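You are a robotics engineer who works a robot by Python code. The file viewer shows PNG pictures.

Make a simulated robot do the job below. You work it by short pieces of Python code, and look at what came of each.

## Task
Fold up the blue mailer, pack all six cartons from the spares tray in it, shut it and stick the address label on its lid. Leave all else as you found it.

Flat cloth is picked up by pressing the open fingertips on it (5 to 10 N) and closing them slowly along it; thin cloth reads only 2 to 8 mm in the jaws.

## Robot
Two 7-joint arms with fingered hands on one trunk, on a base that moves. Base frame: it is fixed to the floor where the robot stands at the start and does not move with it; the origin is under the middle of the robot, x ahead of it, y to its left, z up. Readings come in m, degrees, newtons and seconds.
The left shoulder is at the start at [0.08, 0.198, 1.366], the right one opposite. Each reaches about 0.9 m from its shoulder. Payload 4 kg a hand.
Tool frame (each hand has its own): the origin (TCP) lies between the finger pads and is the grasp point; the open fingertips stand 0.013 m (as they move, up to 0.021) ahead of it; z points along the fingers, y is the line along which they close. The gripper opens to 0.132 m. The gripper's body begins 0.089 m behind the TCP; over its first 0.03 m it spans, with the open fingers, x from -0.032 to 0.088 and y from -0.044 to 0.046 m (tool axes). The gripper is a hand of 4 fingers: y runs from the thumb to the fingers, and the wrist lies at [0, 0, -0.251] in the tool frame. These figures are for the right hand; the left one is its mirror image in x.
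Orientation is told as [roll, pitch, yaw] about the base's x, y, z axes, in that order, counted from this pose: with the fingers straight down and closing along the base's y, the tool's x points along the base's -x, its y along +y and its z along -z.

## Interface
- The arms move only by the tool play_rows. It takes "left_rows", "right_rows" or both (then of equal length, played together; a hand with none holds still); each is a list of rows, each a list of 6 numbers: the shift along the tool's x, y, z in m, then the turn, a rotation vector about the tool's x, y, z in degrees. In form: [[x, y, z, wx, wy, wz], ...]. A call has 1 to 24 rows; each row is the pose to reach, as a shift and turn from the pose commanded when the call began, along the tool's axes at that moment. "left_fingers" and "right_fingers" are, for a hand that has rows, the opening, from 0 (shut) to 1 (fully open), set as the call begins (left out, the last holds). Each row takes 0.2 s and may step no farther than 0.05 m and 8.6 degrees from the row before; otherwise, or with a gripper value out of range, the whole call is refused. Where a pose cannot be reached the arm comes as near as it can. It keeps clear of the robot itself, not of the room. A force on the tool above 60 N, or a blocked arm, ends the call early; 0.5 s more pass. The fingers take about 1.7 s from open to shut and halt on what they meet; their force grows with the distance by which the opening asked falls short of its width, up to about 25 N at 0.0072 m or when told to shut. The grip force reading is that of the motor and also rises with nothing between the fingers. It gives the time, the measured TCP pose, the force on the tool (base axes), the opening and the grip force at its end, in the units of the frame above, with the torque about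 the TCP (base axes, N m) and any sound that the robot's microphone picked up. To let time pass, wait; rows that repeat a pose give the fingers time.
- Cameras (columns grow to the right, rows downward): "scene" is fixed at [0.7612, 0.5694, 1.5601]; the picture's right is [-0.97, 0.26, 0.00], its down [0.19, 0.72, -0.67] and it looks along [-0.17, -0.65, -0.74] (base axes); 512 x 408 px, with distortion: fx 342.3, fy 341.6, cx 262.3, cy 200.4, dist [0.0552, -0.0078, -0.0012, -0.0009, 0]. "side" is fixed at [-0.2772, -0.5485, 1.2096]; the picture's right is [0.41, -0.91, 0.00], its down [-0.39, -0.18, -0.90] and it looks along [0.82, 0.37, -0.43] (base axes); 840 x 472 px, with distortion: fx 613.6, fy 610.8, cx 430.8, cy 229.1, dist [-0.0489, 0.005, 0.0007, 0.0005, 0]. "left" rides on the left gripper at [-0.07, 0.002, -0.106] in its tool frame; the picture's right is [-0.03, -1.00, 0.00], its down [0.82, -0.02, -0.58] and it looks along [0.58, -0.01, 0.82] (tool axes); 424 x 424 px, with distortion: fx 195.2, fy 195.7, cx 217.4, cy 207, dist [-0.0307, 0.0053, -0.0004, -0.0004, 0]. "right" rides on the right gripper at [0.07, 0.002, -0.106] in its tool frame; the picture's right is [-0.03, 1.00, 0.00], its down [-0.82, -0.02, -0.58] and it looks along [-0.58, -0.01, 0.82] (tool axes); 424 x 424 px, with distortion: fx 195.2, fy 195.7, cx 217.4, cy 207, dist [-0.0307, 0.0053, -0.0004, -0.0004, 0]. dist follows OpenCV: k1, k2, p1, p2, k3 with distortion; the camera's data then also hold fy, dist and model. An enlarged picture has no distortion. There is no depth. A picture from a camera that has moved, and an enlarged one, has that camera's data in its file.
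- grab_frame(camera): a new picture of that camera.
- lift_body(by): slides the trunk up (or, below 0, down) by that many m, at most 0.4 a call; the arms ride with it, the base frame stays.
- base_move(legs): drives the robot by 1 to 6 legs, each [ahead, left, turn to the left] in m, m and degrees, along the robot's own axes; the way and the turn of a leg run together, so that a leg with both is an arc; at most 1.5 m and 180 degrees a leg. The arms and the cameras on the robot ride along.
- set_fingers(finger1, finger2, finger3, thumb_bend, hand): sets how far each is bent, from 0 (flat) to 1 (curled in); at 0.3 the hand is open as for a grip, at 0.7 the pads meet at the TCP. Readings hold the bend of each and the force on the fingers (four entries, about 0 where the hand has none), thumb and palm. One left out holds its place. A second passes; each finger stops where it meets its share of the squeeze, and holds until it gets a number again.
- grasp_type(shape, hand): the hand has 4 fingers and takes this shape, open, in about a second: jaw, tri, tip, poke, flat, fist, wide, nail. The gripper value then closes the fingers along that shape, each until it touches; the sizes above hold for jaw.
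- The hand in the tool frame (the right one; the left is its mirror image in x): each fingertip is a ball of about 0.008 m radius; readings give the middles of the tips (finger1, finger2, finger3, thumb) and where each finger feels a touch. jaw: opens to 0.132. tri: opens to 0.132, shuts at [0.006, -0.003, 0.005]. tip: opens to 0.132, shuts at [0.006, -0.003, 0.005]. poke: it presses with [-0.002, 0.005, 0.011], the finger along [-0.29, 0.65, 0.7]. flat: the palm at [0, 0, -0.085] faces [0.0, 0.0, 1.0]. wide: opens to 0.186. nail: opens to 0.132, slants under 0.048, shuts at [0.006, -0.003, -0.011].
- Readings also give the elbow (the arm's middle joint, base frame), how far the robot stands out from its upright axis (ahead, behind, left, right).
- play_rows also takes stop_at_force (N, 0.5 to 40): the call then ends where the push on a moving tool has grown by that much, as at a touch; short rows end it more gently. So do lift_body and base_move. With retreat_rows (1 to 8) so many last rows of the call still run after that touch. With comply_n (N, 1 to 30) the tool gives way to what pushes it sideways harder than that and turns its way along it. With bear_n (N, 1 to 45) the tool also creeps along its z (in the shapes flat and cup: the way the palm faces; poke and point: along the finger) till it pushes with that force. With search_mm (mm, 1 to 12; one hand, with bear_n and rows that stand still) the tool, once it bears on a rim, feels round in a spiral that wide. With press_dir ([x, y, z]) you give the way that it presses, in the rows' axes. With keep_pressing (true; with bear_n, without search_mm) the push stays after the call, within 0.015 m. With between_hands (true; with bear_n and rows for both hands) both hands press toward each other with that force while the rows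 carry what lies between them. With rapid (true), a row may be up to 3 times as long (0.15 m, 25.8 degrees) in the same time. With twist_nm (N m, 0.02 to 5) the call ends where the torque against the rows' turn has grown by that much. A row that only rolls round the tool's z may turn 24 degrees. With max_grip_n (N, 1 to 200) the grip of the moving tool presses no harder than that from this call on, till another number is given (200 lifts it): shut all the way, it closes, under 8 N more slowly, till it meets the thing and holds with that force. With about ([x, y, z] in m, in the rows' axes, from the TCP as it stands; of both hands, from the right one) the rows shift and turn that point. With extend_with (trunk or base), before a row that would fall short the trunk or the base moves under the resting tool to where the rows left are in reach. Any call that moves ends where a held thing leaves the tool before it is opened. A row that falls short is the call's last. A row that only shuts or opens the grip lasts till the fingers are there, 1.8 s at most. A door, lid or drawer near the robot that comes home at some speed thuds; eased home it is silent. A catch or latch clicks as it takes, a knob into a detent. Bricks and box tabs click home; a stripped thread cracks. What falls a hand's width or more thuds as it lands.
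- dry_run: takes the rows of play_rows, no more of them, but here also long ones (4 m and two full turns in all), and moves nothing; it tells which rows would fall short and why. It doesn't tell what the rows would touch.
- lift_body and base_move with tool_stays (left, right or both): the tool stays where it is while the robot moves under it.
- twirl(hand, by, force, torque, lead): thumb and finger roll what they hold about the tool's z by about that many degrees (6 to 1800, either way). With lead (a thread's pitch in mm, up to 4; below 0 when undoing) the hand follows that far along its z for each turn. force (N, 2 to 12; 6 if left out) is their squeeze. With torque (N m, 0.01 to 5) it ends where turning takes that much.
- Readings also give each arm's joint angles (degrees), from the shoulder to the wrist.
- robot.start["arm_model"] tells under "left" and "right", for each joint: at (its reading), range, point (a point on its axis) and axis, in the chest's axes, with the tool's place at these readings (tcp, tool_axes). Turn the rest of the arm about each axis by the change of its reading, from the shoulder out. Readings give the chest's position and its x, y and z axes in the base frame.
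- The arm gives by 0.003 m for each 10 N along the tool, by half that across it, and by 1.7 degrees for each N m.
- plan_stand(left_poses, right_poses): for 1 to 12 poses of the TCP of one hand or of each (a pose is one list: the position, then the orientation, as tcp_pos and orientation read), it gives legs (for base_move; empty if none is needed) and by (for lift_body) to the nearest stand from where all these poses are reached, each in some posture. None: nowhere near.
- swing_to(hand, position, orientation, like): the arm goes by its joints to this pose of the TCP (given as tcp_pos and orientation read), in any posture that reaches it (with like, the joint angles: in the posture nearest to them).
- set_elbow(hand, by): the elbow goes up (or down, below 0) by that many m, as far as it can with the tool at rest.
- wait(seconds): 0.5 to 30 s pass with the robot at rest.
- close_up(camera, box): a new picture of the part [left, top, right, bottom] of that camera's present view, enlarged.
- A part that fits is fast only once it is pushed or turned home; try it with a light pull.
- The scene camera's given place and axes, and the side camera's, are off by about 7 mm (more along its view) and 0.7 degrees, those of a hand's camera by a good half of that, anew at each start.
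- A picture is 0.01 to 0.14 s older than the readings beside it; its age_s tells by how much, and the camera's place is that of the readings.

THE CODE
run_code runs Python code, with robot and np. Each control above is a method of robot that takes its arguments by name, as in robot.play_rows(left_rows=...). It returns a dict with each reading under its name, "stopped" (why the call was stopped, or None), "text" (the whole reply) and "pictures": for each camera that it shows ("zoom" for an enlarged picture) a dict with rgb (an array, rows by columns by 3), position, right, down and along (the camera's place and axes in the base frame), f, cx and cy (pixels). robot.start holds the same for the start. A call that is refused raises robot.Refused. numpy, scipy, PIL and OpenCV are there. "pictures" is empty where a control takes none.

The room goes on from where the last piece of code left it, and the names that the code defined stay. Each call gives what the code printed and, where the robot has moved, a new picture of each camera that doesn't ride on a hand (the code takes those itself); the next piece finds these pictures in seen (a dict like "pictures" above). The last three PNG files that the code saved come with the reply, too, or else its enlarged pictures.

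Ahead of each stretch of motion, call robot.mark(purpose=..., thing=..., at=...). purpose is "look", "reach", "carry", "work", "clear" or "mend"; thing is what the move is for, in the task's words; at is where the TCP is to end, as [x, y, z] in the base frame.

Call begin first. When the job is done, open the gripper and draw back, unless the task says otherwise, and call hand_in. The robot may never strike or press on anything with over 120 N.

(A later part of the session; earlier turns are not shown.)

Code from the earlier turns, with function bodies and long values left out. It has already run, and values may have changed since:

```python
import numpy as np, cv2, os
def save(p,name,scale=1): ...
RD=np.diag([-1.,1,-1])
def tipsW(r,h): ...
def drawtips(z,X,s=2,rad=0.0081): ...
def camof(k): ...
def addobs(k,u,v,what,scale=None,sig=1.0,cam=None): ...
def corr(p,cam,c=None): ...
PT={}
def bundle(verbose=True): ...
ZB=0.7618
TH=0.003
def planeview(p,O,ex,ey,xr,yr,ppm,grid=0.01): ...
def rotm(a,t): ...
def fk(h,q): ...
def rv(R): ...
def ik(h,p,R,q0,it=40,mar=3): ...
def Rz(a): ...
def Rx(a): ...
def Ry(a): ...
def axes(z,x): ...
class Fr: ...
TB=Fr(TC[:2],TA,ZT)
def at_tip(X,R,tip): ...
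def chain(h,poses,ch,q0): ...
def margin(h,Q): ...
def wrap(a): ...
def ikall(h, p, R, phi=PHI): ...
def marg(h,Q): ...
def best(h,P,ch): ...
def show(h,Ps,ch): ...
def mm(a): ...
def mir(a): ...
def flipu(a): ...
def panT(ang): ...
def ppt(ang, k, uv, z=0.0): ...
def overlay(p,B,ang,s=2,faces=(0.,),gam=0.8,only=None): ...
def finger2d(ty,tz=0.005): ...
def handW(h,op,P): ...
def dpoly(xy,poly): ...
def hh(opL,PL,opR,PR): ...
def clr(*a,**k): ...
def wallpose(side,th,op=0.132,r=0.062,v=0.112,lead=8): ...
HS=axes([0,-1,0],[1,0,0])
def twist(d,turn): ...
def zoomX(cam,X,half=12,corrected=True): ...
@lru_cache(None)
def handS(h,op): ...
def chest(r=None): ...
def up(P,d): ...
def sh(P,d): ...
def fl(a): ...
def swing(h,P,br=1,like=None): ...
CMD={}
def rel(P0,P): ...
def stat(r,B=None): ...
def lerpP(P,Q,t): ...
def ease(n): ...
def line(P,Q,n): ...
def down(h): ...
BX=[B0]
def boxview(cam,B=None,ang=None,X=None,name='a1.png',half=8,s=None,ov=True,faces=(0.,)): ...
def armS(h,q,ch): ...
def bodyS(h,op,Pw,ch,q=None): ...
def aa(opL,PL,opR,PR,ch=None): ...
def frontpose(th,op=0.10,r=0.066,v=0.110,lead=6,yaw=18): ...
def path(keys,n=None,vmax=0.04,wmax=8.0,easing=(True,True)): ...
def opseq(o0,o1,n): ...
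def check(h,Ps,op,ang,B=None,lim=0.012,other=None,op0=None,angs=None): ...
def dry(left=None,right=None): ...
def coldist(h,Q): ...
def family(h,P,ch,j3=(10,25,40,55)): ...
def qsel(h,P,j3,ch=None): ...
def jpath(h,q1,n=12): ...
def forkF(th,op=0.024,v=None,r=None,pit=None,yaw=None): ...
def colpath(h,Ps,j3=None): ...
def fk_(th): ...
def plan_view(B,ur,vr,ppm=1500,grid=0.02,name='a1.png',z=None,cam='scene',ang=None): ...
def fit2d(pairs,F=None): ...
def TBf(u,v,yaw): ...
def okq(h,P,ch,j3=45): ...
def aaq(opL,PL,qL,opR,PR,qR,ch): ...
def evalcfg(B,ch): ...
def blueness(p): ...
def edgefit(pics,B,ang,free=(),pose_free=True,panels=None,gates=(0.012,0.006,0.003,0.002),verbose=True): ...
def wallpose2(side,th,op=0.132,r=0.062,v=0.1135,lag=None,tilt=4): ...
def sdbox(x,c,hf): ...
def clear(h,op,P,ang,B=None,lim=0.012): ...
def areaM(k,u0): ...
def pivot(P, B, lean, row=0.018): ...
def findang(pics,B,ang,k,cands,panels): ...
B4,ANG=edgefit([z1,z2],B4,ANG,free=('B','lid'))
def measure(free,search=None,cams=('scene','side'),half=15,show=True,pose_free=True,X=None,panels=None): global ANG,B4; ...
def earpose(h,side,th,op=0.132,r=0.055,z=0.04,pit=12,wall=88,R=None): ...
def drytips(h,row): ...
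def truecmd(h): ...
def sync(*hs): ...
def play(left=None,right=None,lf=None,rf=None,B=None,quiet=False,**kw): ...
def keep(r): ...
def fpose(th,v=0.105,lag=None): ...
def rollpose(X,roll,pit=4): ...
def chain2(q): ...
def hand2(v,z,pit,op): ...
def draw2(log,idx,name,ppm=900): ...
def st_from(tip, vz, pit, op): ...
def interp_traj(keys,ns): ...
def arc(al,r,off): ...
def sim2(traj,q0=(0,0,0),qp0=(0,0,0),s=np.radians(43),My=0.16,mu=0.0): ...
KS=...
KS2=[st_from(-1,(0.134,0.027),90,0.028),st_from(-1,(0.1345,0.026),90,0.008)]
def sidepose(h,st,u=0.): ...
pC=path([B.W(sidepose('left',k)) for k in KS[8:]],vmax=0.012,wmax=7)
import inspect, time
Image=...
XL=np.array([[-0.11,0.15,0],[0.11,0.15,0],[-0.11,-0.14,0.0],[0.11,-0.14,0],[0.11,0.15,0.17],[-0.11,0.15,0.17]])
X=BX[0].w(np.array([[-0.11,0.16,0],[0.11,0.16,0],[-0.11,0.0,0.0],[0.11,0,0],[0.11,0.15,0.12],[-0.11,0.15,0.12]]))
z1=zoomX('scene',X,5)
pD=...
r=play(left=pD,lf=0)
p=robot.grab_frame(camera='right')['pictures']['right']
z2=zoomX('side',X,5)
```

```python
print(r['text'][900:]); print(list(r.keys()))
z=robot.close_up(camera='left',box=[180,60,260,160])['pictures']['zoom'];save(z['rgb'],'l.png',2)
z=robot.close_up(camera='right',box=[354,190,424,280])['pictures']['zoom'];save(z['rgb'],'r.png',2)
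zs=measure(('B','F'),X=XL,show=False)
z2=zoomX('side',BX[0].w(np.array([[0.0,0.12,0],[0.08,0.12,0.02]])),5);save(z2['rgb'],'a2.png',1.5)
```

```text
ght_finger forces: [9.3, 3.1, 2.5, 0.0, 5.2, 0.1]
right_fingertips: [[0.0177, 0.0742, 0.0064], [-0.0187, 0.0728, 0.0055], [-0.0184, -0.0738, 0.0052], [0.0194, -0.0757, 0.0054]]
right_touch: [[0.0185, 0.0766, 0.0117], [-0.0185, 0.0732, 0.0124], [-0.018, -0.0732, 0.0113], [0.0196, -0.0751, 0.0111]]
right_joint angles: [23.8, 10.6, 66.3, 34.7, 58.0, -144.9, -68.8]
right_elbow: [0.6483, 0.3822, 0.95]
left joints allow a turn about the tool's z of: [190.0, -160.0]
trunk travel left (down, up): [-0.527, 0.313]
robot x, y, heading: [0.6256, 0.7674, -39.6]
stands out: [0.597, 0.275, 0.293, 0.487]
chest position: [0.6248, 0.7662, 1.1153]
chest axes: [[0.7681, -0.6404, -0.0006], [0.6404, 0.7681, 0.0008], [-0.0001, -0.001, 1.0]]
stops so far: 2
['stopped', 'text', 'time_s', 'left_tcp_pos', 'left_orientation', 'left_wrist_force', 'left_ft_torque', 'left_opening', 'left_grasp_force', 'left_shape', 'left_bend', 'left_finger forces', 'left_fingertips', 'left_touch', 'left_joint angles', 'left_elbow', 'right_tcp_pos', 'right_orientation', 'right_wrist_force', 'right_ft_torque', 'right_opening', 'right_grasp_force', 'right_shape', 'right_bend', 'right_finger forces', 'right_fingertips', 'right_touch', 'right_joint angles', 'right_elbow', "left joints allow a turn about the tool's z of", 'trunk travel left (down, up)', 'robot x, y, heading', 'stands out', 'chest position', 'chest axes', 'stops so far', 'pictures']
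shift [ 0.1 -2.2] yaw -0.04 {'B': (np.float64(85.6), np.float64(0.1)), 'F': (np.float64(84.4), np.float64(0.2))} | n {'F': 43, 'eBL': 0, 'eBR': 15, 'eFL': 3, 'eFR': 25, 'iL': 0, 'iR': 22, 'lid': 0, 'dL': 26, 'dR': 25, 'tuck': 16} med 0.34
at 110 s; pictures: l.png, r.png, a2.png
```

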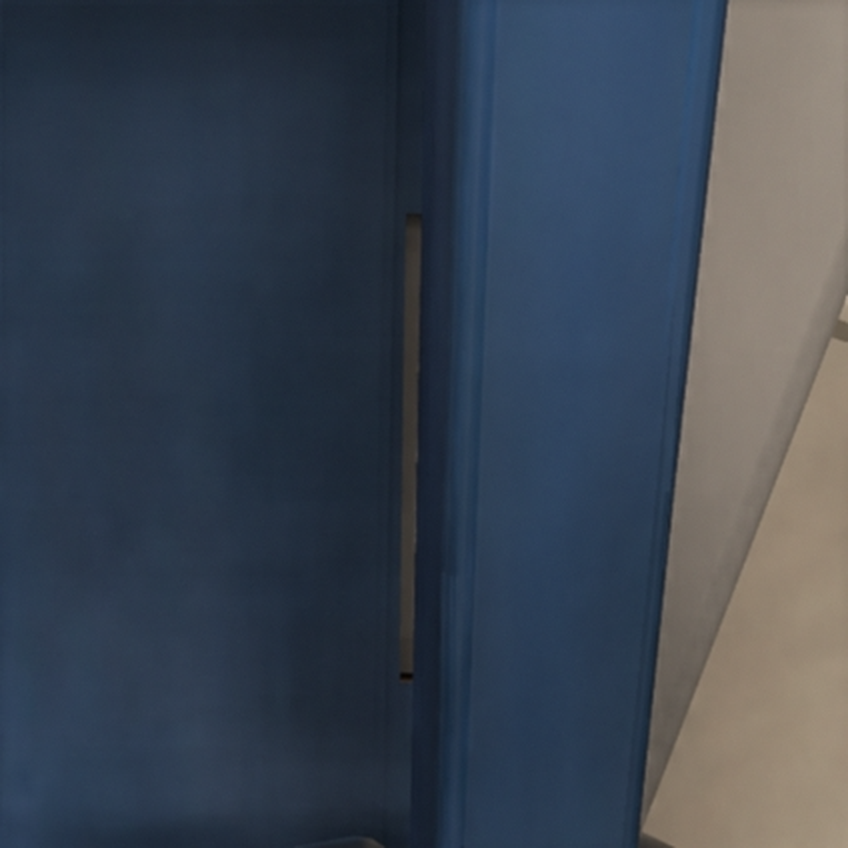

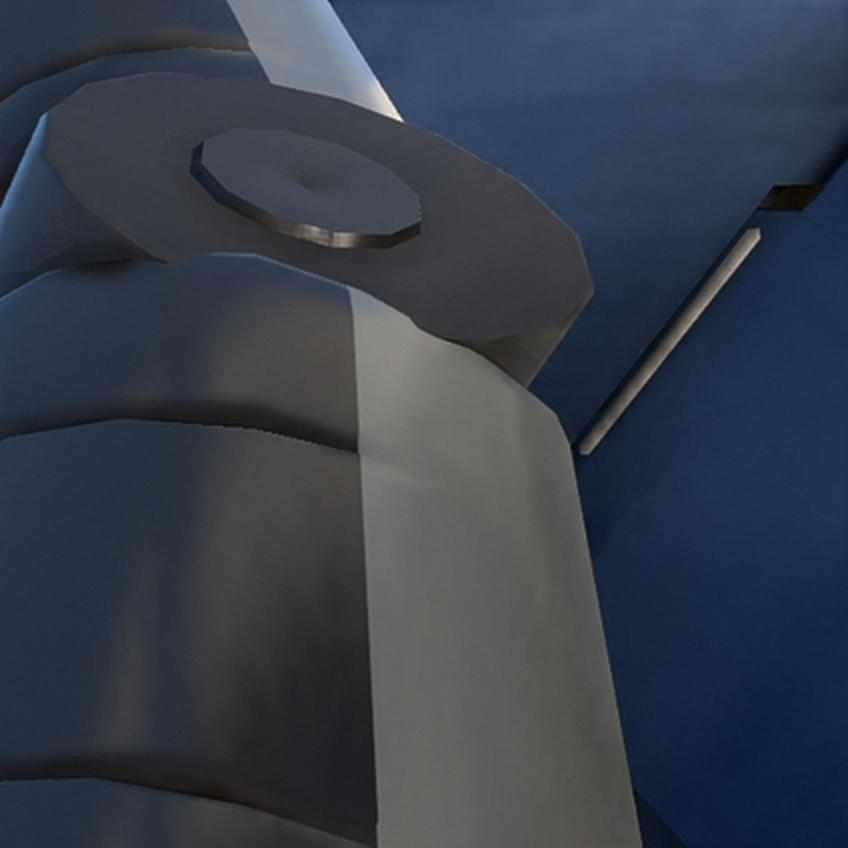

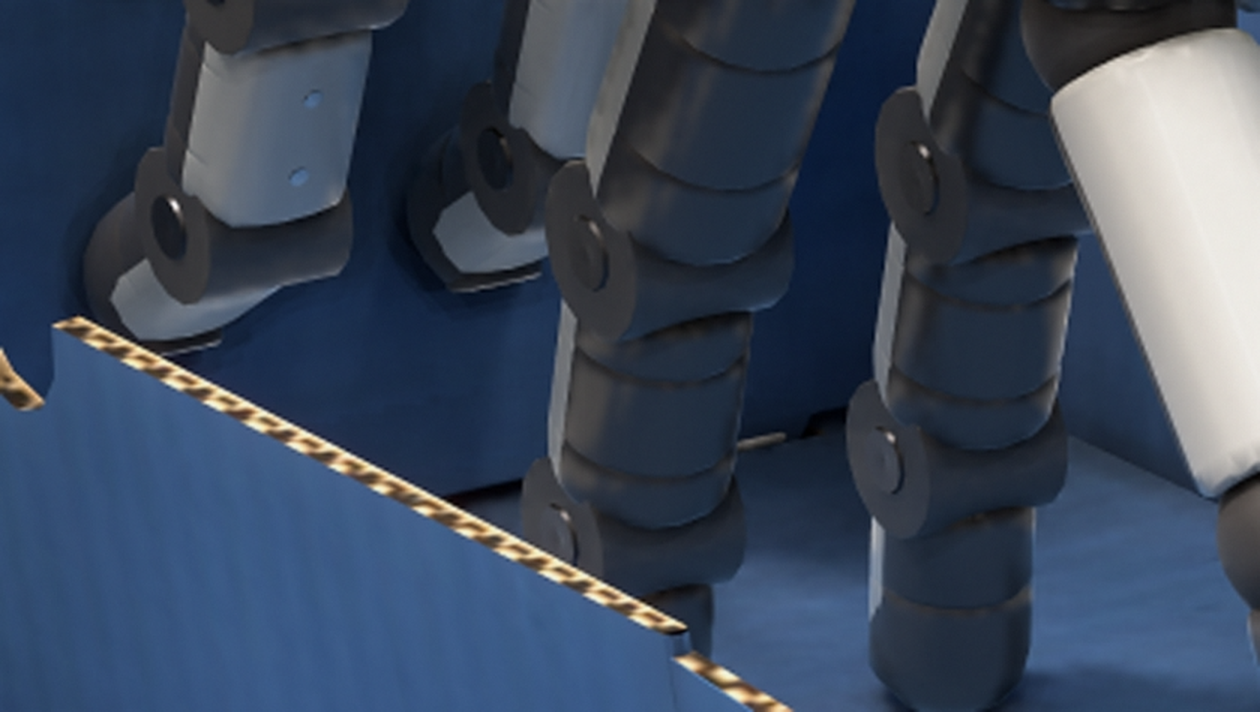

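```python
g=robot.close_up(camera='left',box=[205,0,275,50]);print(g['text'][:600]);save(g['pictures']['zoom']['rgb'],'l.png',1.5)
z2=zoomX('side',BX[0].w(np.array([[-0.09,0.135,0.06],[-0.06,0.11,0.085]])),5);save(z2['rgb'],'a2.png',1.2)
z1=zoomX('scene',BX[0].w(np.array([[-0.095,0.135,0.0],[-0.06,0.11,0.085]])),8);save(z1['rgb'],'a1.png',2)
```

```text
5.88 times; it has an f, cx and cy of its own
at 110 s; pictures: l.png, a2.png, a1.png
```

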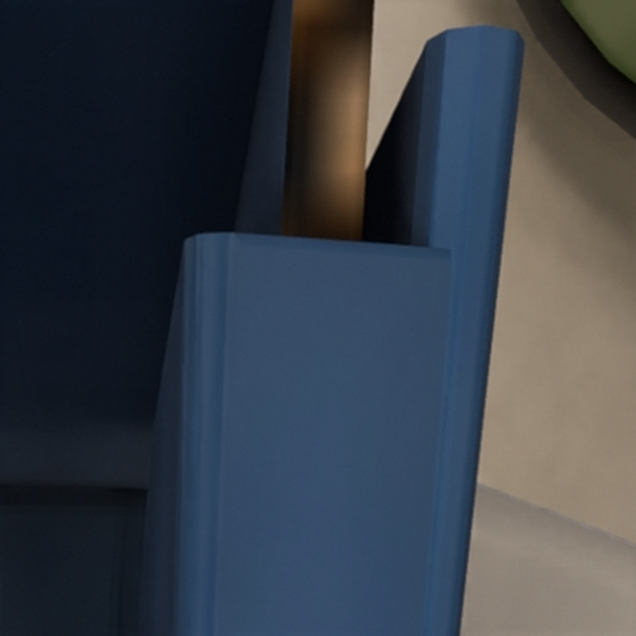

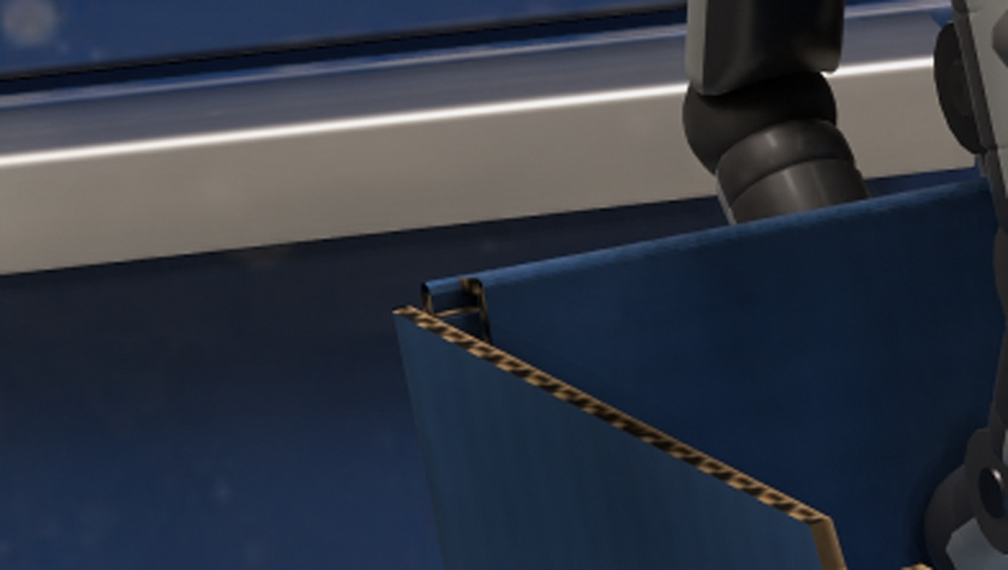

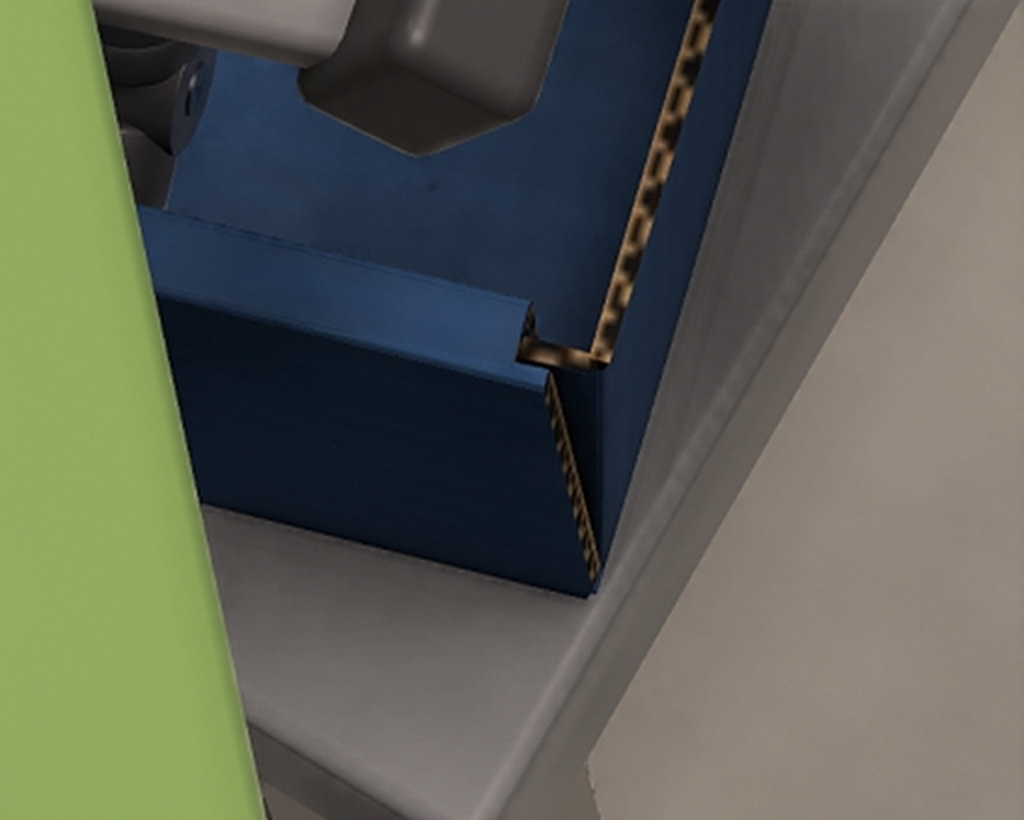

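```python
def snd(r):
    L=[l for l in r['text'].split('\n') if not l.startswith(('left_','right_','time_s','chest','trunk','robot x','stands','stops so','left joints','right joints'))]
    print('>>',r['stopped'],L)
P0=BX[0].L(CMD['left']);print((P0[0]*1000).round(1))
pE=[BX[0].W((P0[0]+np.array([0,-0.001,-dz]),P0[1])) for dz in (0.002,0.004,0.006)]
robot.mark(purpose='work', thing='tabs of the left inner wall', at=[float(x) for x in pE[-1][0]])
r=play(left=pE,max_grip_n=12);snd(r)
print(np.round(BX[0].l(tipsW(r,'left'))*1000,1), r['left_touch'])
z=robot.close_up(camera='right',box=[354,190,424,280])['pictures']['zoom'];save(z['rgb'],'r.png',1.5)
g=robot.close_up(camera='left',box=[205,0,275,50]);save(g['pictures']['zoom']['rgb'],'l.png',1.5)
z2=zoomX('side',BX[0].w(np.array([[0.0,0.12,0],[0.08,0.12,0.02]])),5);save(z2['rgb'],'a2.png',1.5)
```

```text
[  0.1 124.4  31.2]
| heard: click, click
L [  0.3 122.6  33. ] z [ 0. -0. -1.] F [-0.9  3.2 12.2] M [0.03 0.01 0.  ] op 0.0214 grip 12.0 ff [4.5, 5.8, 7.3, 0.0, 5.1, 0.1] q [ -46   50   33   17   44 -125   12]
R [  8.1 -39.1  12.6] z [ 0.01  0.   -1.  ] F [ 2.1 -2.7 17.9] M [ 0.29  0.03 -0.08] op 0.1306 grip 0.0 ff [8.6, 2.7, 4.9, 0.1, 2.2, 0.1] q [  24   11   66   35   58 -145  -69]
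t 111.6 chest z 1.1157
>> None ['heard: click, click']
[[-17.8 112.   31.1]
 [ 18.1 113.1  31.1]
 [ 18.1 134.1  32.8]
 [-18.6 133.6  31.9]] [[-0.0172, 0.0043, 0.0022], [0.0179, 0.0041, 0.0023], [0.0173, -0.0046, 0.0017], [-0.0183, -0.0049, 0.0016]]
at 112 s; pictures: scene, side, r.png, l.png, a2.png
```

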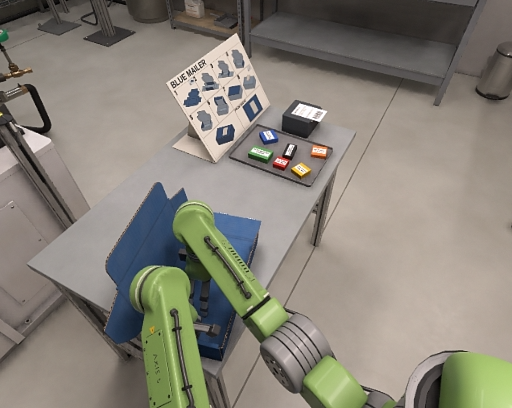

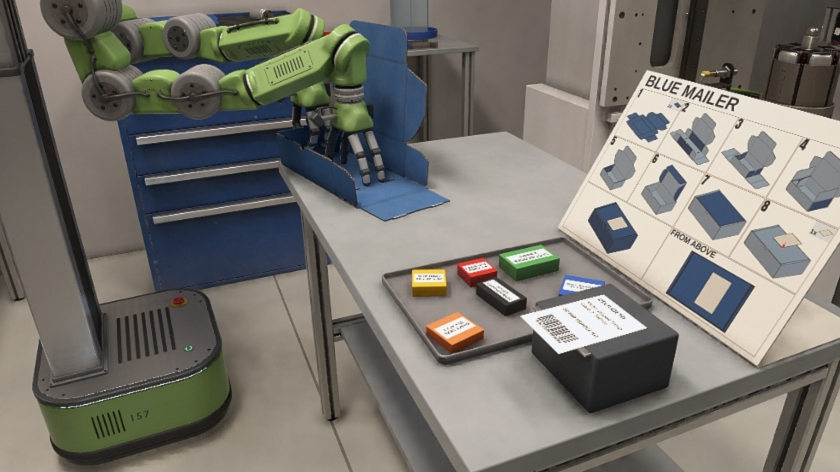

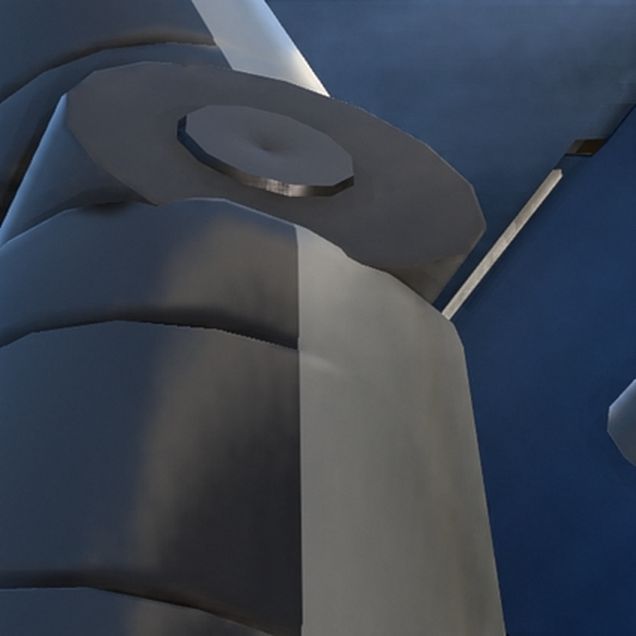

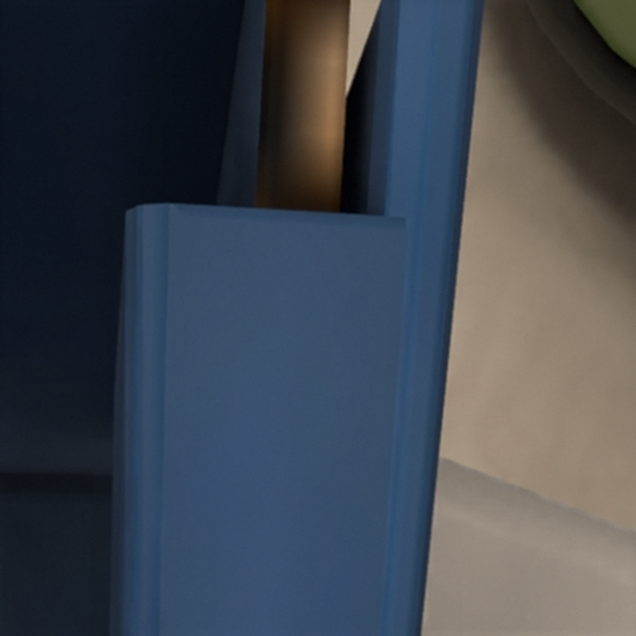

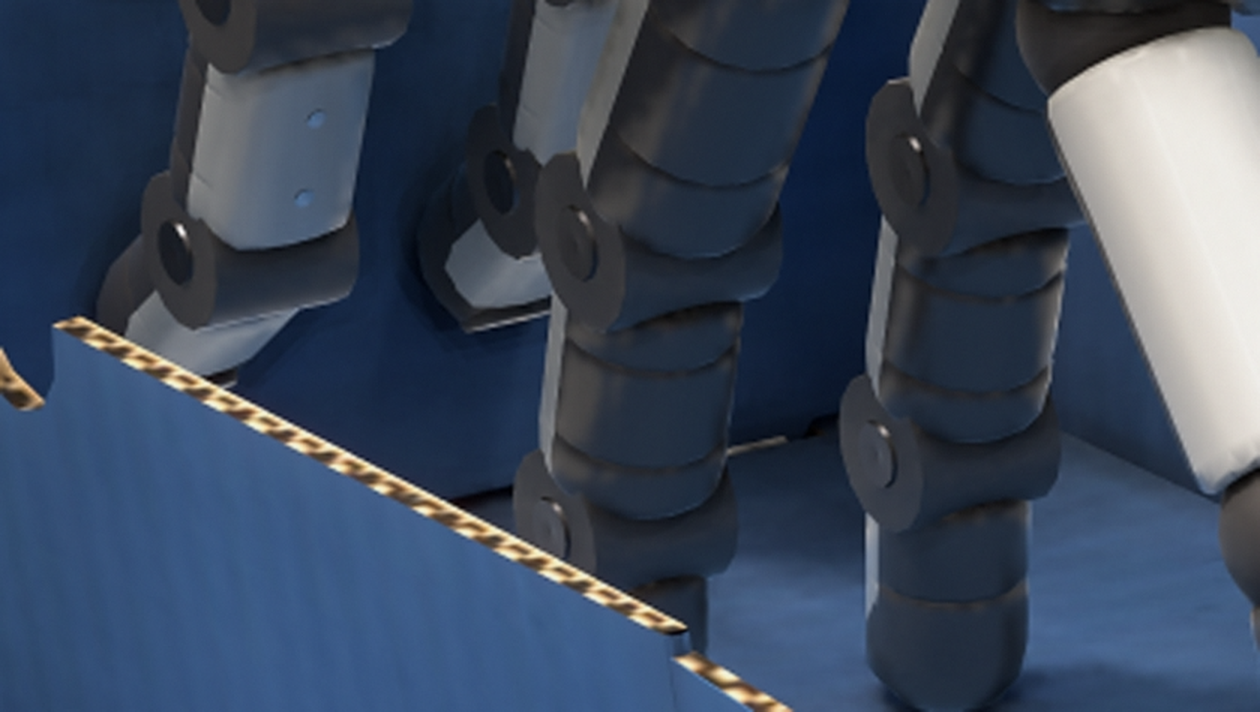

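```python
import linecache
ANG.update(oL=90,sL=86,iL=94,eBL=90,eFL=90)
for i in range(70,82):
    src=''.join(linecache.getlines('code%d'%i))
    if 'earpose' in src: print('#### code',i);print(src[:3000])
```

```text
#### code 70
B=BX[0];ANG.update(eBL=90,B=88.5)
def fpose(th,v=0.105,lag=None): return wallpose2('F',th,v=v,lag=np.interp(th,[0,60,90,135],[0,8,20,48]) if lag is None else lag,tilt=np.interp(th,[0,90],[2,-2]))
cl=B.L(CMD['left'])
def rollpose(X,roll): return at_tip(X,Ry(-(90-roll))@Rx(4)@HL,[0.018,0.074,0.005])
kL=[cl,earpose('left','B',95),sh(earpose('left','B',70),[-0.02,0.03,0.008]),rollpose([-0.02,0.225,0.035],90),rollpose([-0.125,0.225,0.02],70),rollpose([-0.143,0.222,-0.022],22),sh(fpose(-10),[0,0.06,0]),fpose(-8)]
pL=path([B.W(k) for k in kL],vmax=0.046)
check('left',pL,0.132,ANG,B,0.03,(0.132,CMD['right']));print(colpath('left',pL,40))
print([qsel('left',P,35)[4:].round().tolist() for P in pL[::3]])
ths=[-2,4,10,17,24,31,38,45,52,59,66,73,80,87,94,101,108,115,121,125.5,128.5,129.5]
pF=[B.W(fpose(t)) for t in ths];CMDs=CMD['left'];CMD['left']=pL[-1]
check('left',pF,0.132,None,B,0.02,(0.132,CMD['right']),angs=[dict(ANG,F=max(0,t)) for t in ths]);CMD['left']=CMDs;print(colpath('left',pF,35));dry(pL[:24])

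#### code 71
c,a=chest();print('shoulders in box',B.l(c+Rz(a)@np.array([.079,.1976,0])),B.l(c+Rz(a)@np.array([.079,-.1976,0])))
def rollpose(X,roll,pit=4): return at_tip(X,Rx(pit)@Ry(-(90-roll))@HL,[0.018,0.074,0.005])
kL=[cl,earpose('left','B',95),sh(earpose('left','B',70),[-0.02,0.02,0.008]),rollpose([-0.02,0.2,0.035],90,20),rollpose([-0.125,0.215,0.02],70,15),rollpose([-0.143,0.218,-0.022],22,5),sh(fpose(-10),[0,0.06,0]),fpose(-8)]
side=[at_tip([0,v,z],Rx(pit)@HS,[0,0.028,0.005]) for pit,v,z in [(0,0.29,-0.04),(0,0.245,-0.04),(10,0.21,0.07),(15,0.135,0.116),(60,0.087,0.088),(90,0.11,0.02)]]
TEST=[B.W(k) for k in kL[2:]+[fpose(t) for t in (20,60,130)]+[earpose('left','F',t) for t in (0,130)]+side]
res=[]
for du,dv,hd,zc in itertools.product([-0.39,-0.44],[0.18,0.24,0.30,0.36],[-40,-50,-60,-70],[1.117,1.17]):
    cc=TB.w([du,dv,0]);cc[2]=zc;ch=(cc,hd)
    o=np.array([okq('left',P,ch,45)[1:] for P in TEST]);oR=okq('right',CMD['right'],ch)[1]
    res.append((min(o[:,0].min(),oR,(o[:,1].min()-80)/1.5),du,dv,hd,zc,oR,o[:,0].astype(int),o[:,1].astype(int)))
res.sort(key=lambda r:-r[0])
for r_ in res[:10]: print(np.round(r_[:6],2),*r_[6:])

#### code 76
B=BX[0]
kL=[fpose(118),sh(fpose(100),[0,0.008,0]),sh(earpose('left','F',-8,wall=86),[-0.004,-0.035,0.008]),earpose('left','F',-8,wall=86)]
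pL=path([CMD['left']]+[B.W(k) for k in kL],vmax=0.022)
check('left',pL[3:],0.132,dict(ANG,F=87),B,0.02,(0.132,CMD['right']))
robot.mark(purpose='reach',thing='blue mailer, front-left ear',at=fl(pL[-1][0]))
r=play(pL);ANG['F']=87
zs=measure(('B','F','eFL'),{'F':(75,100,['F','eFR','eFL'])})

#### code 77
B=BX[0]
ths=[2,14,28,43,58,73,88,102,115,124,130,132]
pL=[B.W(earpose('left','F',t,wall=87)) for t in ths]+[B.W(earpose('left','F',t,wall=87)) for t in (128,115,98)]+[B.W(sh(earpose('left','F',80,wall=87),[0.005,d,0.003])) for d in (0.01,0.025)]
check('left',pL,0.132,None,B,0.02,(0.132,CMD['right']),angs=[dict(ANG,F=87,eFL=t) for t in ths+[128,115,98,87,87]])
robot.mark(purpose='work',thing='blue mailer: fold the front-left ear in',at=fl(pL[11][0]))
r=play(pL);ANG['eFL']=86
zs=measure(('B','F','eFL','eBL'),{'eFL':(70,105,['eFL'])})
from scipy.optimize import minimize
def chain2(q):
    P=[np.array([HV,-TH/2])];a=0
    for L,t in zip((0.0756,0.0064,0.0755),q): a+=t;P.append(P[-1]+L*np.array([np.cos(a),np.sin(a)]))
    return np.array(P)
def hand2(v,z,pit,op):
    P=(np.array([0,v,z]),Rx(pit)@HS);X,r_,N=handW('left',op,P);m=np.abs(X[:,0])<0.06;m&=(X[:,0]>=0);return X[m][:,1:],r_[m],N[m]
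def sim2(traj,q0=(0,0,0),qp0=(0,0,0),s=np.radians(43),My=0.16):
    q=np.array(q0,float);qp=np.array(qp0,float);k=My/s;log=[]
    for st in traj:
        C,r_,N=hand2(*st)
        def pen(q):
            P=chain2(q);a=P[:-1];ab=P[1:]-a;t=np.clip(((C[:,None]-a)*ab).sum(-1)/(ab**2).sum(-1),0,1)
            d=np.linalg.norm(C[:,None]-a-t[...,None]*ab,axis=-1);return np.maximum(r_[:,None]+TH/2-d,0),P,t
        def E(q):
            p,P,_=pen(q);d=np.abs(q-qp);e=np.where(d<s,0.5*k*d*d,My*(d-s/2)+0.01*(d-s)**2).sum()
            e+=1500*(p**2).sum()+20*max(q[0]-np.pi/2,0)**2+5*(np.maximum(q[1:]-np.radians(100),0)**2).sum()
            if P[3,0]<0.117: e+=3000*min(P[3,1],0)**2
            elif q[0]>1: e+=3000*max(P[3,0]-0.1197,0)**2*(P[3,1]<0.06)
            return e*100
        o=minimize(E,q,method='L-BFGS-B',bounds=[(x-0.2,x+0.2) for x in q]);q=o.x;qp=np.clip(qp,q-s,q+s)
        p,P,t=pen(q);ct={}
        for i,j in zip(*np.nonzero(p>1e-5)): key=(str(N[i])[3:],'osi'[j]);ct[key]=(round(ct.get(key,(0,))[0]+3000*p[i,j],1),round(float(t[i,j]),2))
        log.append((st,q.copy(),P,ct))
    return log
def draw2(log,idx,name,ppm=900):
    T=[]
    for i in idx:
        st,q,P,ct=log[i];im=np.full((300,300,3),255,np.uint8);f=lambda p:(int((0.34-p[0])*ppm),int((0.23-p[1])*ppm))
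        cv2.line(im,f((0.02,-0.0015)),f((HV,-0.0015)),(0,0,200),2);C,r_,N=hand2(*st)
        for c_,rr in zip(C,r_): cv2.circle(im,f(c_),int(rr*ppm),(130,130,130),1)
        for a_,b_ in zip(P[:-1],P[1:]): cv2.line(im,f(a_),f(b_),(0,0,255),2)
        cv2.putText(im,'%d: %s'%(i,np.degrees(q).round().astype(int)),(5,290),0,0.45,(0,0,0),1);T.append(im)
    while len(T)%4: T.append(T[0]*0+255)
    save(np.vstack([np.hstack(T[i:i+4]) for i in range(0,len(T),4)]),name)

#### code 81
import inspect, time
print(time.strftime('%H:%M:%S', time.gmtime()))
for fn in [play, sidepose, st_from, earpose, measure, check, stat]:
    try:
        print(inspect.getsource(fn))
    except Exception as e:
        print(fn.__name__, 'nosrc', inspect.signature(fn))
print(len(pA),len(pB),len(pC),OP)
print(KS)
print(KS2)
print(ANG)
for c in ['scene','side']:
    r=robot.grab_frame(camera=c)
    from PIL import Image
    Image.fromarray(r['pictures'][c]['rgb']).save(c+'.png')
at 112 s; pictures: none, as the robot has not moved
```

```python
for c in ['green','orange','yellow','black','red','blue']:
    P=np.array([TB.l(PT[k]) for k in sorted(PT) if k.startswith(c)])
    print(c,(P*1000).round().tolist())
print([k for k in PT])
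for k in ['lab_fl','lab_fr','lab_bl','lab_br']: print(k,(TB.l(PT[k])*1000).round())
print(TB.O,TB.ang, 'box',TB.l(BX[0].O),BX[0].ang-TB.ang)
plan_view(TB,(-0.03,0.5),(-1.02,-0.52),ppm=1800,grid=0.05,z=0.781,name='a1.png')
z=zoomX('side',TB.w(np.array([[0.03,-0.6,0],[0.4,-0.6,0],[0.03,-0.99,0],[0.3,-0.99,0.09]])),5);save(z['rgb'],'a2.png',1.5)
for h in ('left','right'): print(h,[(j['at'],j['range']) for j in robot.start['arm_model'][h]['joints']] if isinstance(robot.start['arm_model'][h],dict) and 'joints' in robot.start['arm_model'][h] else robot.start['arm_model'][h])
```

```text
green [[294.0, -704.0, 26.0], [218.0, -706.0, 26.0], [217.0, -657.0, 26.0], [292.0, -655.0, 27.0]]
orange [[109.0, -815.0, 18.0], [58.0, -828.0, 18.0], [46.0, -778.0, 19.0], [96.0, -764.0, 18.0]]
yellow [[108.0, -703.0, 21.0], [64.0, -686.0, 22.0], [81.0, -641.0, 22.0], [126.0, -659.0, 21.0]]
black [[193.0, -776.0, 23.0], [158.0, -782.0, 22.0], [148.0, -715.0, 22.0], [184.0, -711.0, 21.0]]
red [[150.0, -695.0, 22.0], [149.0, -651.0, 24.0], [192.0, -651.0, 22.0]]
blue [[238.0, -786.0, 23.0], [275.0, -745.0, 23.0], [316.0, -783.0, 23.0]]
['BL', 'BR', 'FL', 'FLtop', 'FR', 'FRtop', 'Ltip_f', 'Rtip_b', 'Rtip_f', 'black0', 'black1', 'black2', 'black3', 'blue1', 'blue2', 'blue3', 'earBR', 'earFL', 'earFR', 'flapL', 'green0', 'green1', 'green2', 'green3', 'lab_bl', 'lab_br', 'lab_fl', 'lab_fr', 'lidL', 'lidL0', 'lidR0', 'orange0', 'orange1', 'orange2', 'orange3', 'red1', 'red2', 'red3', 'yellow0', 'yellow1', 'yellow2', 'yellow3']
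lab_fl [ 117. -881.   76.]
lab_fr [ 117. -957.   76.]
lab_bl [ 231. -881.   76.]
lab_br [ 231. -957.   77.]
[0.7975 0.3285 0.7588] -42.67375946583188 box [ 0.1163 -0.1304  0.003 ] 14.724685061770959
left {'at': [18.1, -41.47, 67.11, 86.09, 121.63, 145.77, -166.47], 'range': [[-107.0, 107.0], [-66.0, 124.0], [-26.0, 95.0], [2.0, 147.0], [-164.0, 164.0], [-164.0, 164.0], [-172.0, 172.0]], 'point': [[0.079, 0.1979, 0.1002], [0.0791, 0.1979, 0.0001], [-0.0265, 0.1633, -0.1258], [0.0735, 0.1959, -0.2615], [0.1724, 0.2283, -0.2588], [0.3555, 0.2882, -0.1819], [0.3556, 0.2881, -0.2519]], 'axis': [[-0.0007, 0.0003, 1.0], [0.3107, -0.9505, 0.0005], [0.3107, -0.9505, 0.0005], [0.3107, -0.9505, 0.0005], [-0.8827, -0.2887, -0.3707], [-0.8425, 0.2026, 0.4991], [-0.0012, 0.0004, 1.0]], 'slides': [False, False, False, False, False, False, False], 'tcp': [0.3558, 0.2881, -0.4332], 'tool_axes': [[-1.0, -0.0002, -0.0012], [-0.0002, 1.0, -0.0004], [0.0012, -0.0004, -1.0]]}
right {'at': [67.84, -40.04, 64.88, 87.77, 120.0, 147.79, -37.84], 'range': [[-107.0, 107.0], [-66.0, 124.0], [-26.0, 95.0], [2.0, 147.0], [-164.0, 164.0], [-164.0, 164.0], [-172.0, 172.0]], 'point': [[0.079, -0.1971, 0.1003], [0.0791, -0.1972, 0.0002], [0.0384, -0.0971, -0.1284], [0.0775, -0.1928, -0.2656], [0.1167, -0.2891, -0.2613], [0.1889, -0.4665, -0.1814], [0.1889, -0.4665, -0.2514]], 'axis': [[0.0007, -0.0003, -1.0], [-0.9261, -0.3772, -0.0005], [-0.9261, -0.3772, -0.0005], [-0.9261, -0.3772, -0.0005], [0.3479, -0.8549, 0.3849], [0.6842, -0.5314, -0.4994], [0.0008, -0.0004, -1.0]], 'slides': [False, False, False, False, False, False, False], 'tcp': [0.1891, -0.4666, -0.4328], 'tool_axes': [[-1.0, 0.0, -0.0008], [0.0, 1.0, -0.0004], [0.0008, -0.0004, -1.0]]}
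at 112 s; pictures: a1.png, a2.png
```

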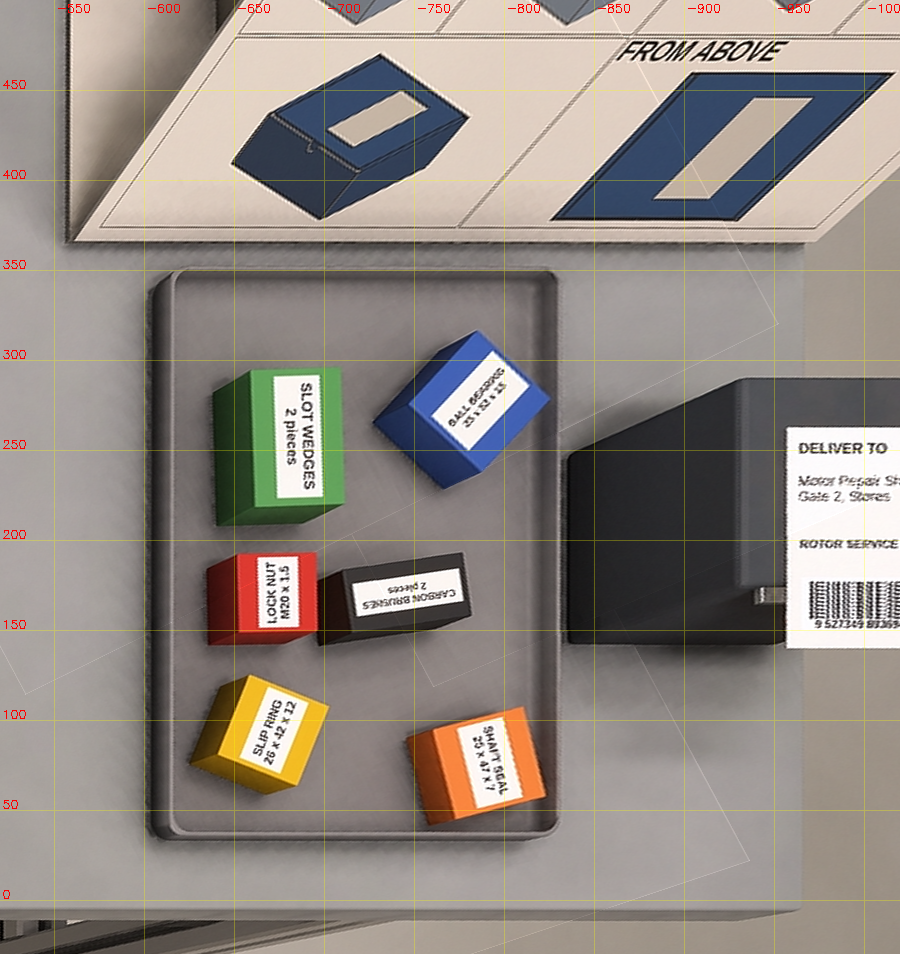

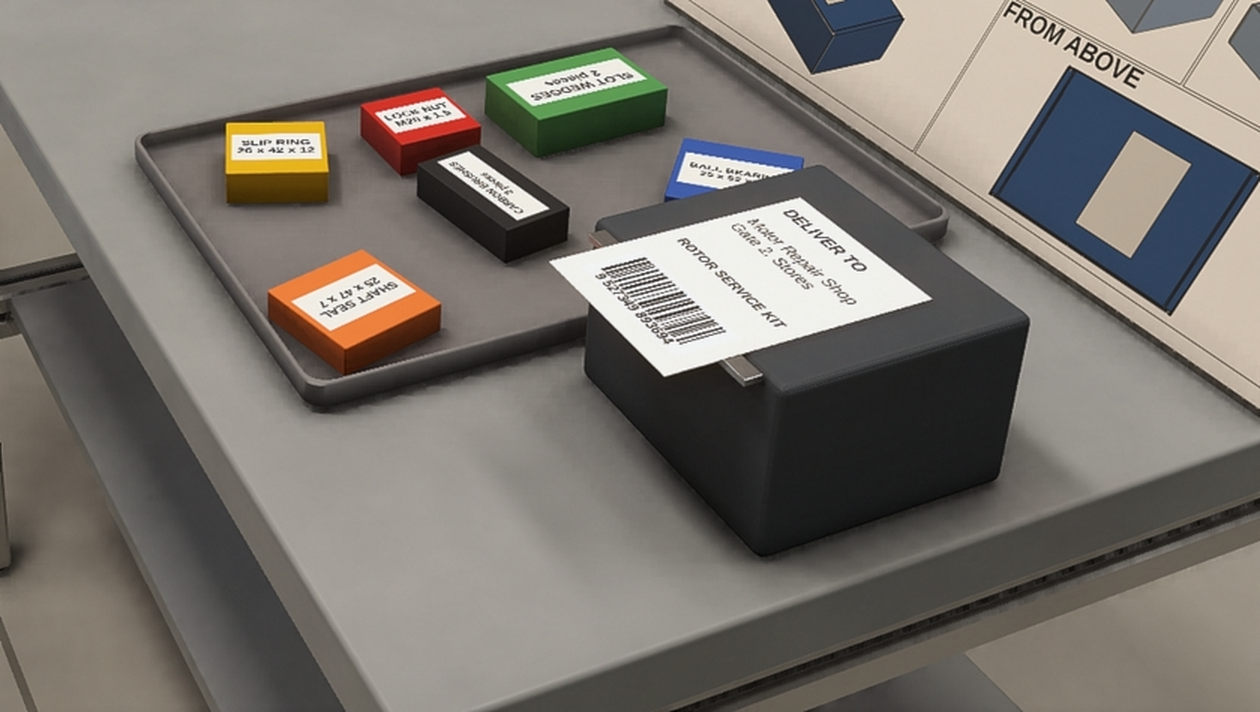

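```python
import itertools
HR=axes([0,1,0],[0,0,1])
LV=Rx(90)@HS   # left hand vertical, camera to the front
def flappose(h,lid,phi,gam=20,r=0.128,d=0.036,Bw=85.6):
    sv=1 if h=='left' else -1;k='dL' if h=='left' else 'dR';g=np.radians(gam)
    R,t=panT({'B':Bw,'lid':lid,k:phi})[k]
    Rt=axes([-np.cos(g),-sv*np.sin(g),0],[sv*np.sin(g),-np.cos(g),0])
    return at_tip(R@np.array([0.157+r,sv*(0.115+d),-TH/2])+t,R@Rt,[0,0,0.003])
def evalP(L,ch):
    o=[]
    for h,P in L:
        c,a=ch;Rc=Rz(a);Q=ikall(h,Rc.T@(P[0]-c),Rc.T@P[1])[1];m=marg(h,Q)
        ok=np.isfinite(Q).all(1)
        if not ok.any(): o.append((-99,0));continue
        e=np.nan_to_num(np.abs(np.degrees(Q[:,2])-45),nan=999)+500*(m<0);i=e.argmin()
        o.append((np.nanmax(m),coldist(h,Q[i])*1000))
    return np.array(o)
L2=[('left',(np.array([0.009,0.034,0.013]),LV)),('left',(np.array([0,0.1225,0.031]),LV)),('left',(np.array([0,0.08,0.11]),LV))]
L2+=[('right',(np.array([0,v,0.04]),Rx(-12)@HR)) for v in (-0.26,-0.15,-0.09)]+[('right',sidepose('right',KS[i])) for i in (0,2,5,8,10,12)]+[('right',sidepose('right',KS2[1]))]
res=[];t0=time.time()
for psi,cu in [(-30,0.062),(-40,0.09),(-50,0.115)]:
  for cv in (-0.26,-0.34):
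    B2=TBf(cu,cv,psi);B2.O[2]=ZB
    W=[(h,B2.W(P)) for h,P in L2]+[('left',CMD['left'])]
    for ru,dv,hd,zc in itertools.product([-0.42,-0.48,-0.54],[-0.2,-0.1,0.0,0.1],[-40,-25,-10,5],[1.12]):
        cc=TB.w([ru,cv+dv,0]);cc[2]=zc;o=evalP(W,(cc,TB.ang+hd))
        res.append((min(o[:,0].min(),(o[:,1].min()-80)/1.5),psi,cu,cv,ru,cv+dv,hd,zc,o[:,0].astype(int),o[:,1].astype(int)))
res.sort(key=lambda r:-r[0]);print(time.time()-t0)
for r_ in res[:14]: print(np.round(r_[:8],2),*r_[8:])
```

```text
2.482435703277588
[ 21.79 -40.     0.09  -0.26  -0.54  -0.16 -10.     1.12] [29 21 21 41 50 53 31 35 45 52 23 21 21 21] [274 300 291 123 124 137 146 133 118 145 198 213 203 215]
[ 21.79 -40.     0.09  -0.34  -0.54  -0.24 -10.     1.12] [29 21 21 41 50 53 31 35 45 52 23 21 21 21] [274 300 291 123 124 137 146 133 118 145 198 213 203 218]
[ 15.32 -30.     0.06  -0.26  -0.54  -0.16 -10.     1.12] [27 26 15 28 46 50 19 27 35 41 20 21 20 21] [246 256 261 158 150 151 225 180 155 162 191 201 194 215]
[ 15.32 -30.     0.06  -0.34  -0.54  -0.24 -10.     1.12] [27 26 15 28 46 50 19 27 35 41 20 21 20 21] [246 256 261 158 150 151 225 180 155 162 191 201 194 218]
[ 15.32 -50.     0.12  -0.26  -0.54  -0.36 -25.     1.12] [24 27 15 37 47 47 33 37 41 51 46 16 23 21] [231 282 266 122 143 154 106 124 134 159 205 257 247 211]
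[ 15.32 -50.     0.12  -0.34  -0.54  -0.44 -25.     1.12] [24 27 15 37 47 47 33 37 41 51 46 16 23 22] [231 282 266 122 143 154 106 124 134 159 205 257 247 233]
[ 15.3  -40.     0.09  -0.26  -0.54  -0.16 -25.     1.12] [27 25 15 47 51 50 35 38 49 50 34 24 23 15] [240 261 259 141 153 159 173 154 142 162 210 239 232 172]
[ 15.3  -40.     0.09  -0.34  -0.54  -0.24 -25.     1.12] [27 25 15 47 51 50 35 38 49 50 34 24 23 15] [240 261 259 141 153 159 173 154 142 162 210 239 232 179]
[ 14.79 -50.     0.12  -0.34  -0.54  -0.24 -25.     1.12] [27 24 16 49 51 48 40 45 49 49 36 27 25 15] [260 300 288 102 134 147 113 112 113 148 205 248 237 179]
[ 14.79 -50.     0.12  -0.26  -0.54  -0.16 -25.     1.12] [27 24 16 49 51 48 40 45 49 49 36 27 25 15] [260 300 288 102 134 147 113 112 113 148 205 248 237 172]
[ 13.54 -50.     0.12  -0.26  -0.48  -0.46 -10.     1.12] [22 27 13 24 38 49 22 28 33 48 39 26 23 21] [220 272 255 150 150 151 143 145 147 151 184 223 213 228]
[ 13.54 -50.     0.12  -0.34  -0.48  -0.54 -10.     1.12] [22 27 13 24 38 49 22 28 33 48 39 26 23 27] [220 272 255 150 150 151 143 145 147 151 184 223 213 255]
[ 13.05 -50.     0.12  -0.26  -0.48  -0.46   5.     1.12] [27 19 17 16 31 38 13 23 27 36 29 21 21 24] [247 314 287 132 133 135 117 131 132 134 174 209 195 252]
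[ 13.05 -50.     0.12  -0.34  -0.48  -0.54   5.     1.12] [27 19 17 16 31 38 13 23 27 36 29 21 21 27] [247 314 287 132 133 135 117 131 132 134 174 209 195 288]
at 112 s; pictures: none, as the robot has not moved
```

```python
CART={}
for c in ['green','orange','yellow','black','red','blue']:
    P=np.array([TB.l(PT[k]) for k in sorted(PT) if k.startswith(c)])
    cen=P.mean(0) if len(P)==4 else (P[0]+P[2])/2
    e1=P[1]-P[0];CART[c]=(cen,np.degrees(np.arctan2(e1[1],e1[0])),np.linalg.norm(e1),np.linalg.norm(P[2]-P[1]))
    print(c,np.round(cen,3),np.round(CART[c][1:],3))
def front(e,cam): return Ry(e)@axes([1,0,0],[0,cam,0])
print(front(20,1).round(2))
LID=[(h,flappose(h,l,p)) for h in ('left','right') for l,p in ((0,0),(0,92),(30,92),(62,92))]
LID+=[(h,at_tip(flappose(h,60,92)[0],flappose(h,60,92)[1],[0,0,0.09])) for h in ('left','right')]
LID+=[(h,at_tip(flappose(h,0,0)[0],flappose(h,0,0)[1],[0,0,0.04])) for h in ('left','right')]
for cam in (1,-1):
  TUCK=[('right',(np.array([u,0,z]),front(e,cam))) for u,z,e in ((-0.09,0.225,30),(-0.10,0.16,20),(-0.1,0.1,25),(-0.06,0.09,60))]
  res=[]
  for cu,cv,psi in [(0.12,-0.42,0),(0.18,-0.42,0),(0.24,-0.40,0),(0.18,-0.42,-15)]:
    B3=TBf(cu,cv,psi);B3.O[2]=ZB
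    G={'pack':[('right',TB.W((np.r_[CART[c][0][:2],z],RD))) for c in ('blue','green','orange','yellow') for z in (0.012,0.13)]+[('right',B3.W((np.array([u,v,z]),RD))) for u,v,z in ((0.03,0.06,0.13),(-0.03,0.06,0.01),(-0.03,-0.06,0.01))],
       'lid':[(h,B3.W(P)) for h,P in LID],'tuck':[(h,B3.W(P)) for h,P in TUCK],
       'label':[('right',TB.W((np.array([u,-0.919,z]),front(0,cam)))) for u,z in ((0.08,0.076),(0.13,0.076),(0.1,0.13))]+[('right',B3.W((np.array([-0.04,0,z]),front(15,cam)))) for z in (0.1,0.14)]}
    for ru,dv,hd in itertools.product([-0.28,-0.33,-0.38,-0.43],[-0.08,0,0.08],[-15,0]):
        out={}
        for k,L in G.items():
            bst=(-999,)
            for zc in (1.08,1.14,1.2,1.26,1.32):
                cc=TB.w([ru,cv+dv,0]);cc[2]=zc;o=evalP(L,(cc,TB.ang+hd));s=min(o[:,0].min(),(o[:,1].min()-80)/1.5)
                if s>bst[0]: bst=(round(s),zc)
            out[k]=bst
        res.append((min(v[0] for v in out.values()),cu,cv,psi,ru,round(cv+dv,2),hd,out))
  res.sort(key=lambda r:-r[0])
  print('cam',cam)
  for r_ in res[:8]: print(*r_)
```

```text
green [ 0.255 -0.681  0.026] [-178.274    0.076    0.049]
orange [ 0.077 -0.796  0.018] [-165.447    0.052    0.051]
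yellow [ 0.095 -0.672  0.021] [158.19    0.047   0.048]
black [ 0.171 -0.746  0.022] [-169.965    0.036    0.067]
red [ 0.171 -0.673  0.022] [91.311  0.044  0.043]
blue [ 0.277 -0.784  0.023] [46.847  0.055  0.055]
[[ 0.    0.34  0.94]
 [ 1.    0.    0.  ]
 [ 0.    0.94 -0.34]]
cam 1
15 0.18 -0.42 0 -0.33 -0.42 0 {'pack': (15, 1.32), 'lid': (15, 1.32), 'tuck': (29, 1.26), 'label': (32, 1.32)}
15 0.24 -0.4 0 -0.33 -0.4 0 {'pack': (15, 1.32), 'lid': (18, 1.32), 'tuck': (35, 1.32), 'label': (31, 1.08)}
12 0.12 -0.42 0 -0.33 -0.42 0 {'pack': (15, 1.32), 'lid': (12, 1.32), 'tuck': (25, 1.26), 'label': (29, 1.32)}
9 0.24 -0.4 0 -0.28 -0.32 -15 {'pack': (9, 1.26), 'lid': (18, 1.32), 'tuck': (28, 1.26), 'label': (32, 1.26)}
7 0.12 -0.42 0 -0.38 -0.42 0 {'pack': (7, 1.26), 'lid': (16, 1.32), 'tuck': (28, 1.26), 'label': (33, 1.32)}
7 0.18 -0.42 0 -0.28 -0.34 -15 {'pack': (7, 1.26), 'lid': (8, 1.32), 'tuck': (20, 1.32), 'label': (27, 1.2)}
7 0.18 -0.42 0 -0.38 -0.42 0 {'pack': (7, 1.26), 'lid': (19, 1.32), 'tuck': (34, 1.32), 'label': (33, 1.32)}
7 0.18 -0.42 -15 -0.28 -0.34 -15 {'pack': (7, 1.26), 'lid': (11, 1.32), 'tuck': (29, 1.2), 'label': (34, 1.26)}
cam -1
15 0.18 -0.42 0 -0.33 -0.42 0 {'pack': (15, 1.32), 'lid': (15, 1.32), 'tuck': (29, 1.26), 'label': (32, 1.32)}
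15 0.24 -0.4 0 -0.33 -0.4 0 {'pack': (15, 1.32), 'lid': (18, 1.32), 'tuck': (35, 1.32), 'label': (31, 1.08)}
12 0.12 -0.42 0 -0.33 -0.42 0 {'pack': (15, 1.32), 'lid': (12, 1.32), 'tuck': (25, 1.26), 'label': (29, 1.32)}
9 0.24 -0.4 0 -0.28 -0.32 -15 {'pack': (9, 1.26), 'lid': (18, 1.32), 'tuck': (28, 1.26), 'label': (32, 1.26)}
7 0.12 -0.42 0 -0.38 -0.42 0 {'pack': (7, 1.26), 'lid': (16, 1.32), 'tuck': (28, 1.26), 'label': (33, 1.32)}
7 0.18 -0.42 0 -0.28 -0.34 -15 {'pack': (7, 1.26), 'lid': (8, 1.32), 'tuck': (20, 1.32), 'label': (27, 1.2)}
7 0.18 -0.42 0 -0.38 -0.42 0 {'pack': (7, 1.26), 'lid': (19, 1.32), 'tuck': (34, 1.32), 'label': (33, 1.32)}
7 0.18 -0.42 -15 -0.28 -0.34 -15 {'pack': (7, 1.26), 'lid': (11, 1.32), 'tuck': (29, 1.2), 'label': (34, 1.26)}
at 112 s; pictures: none, as the robot has not moved
```

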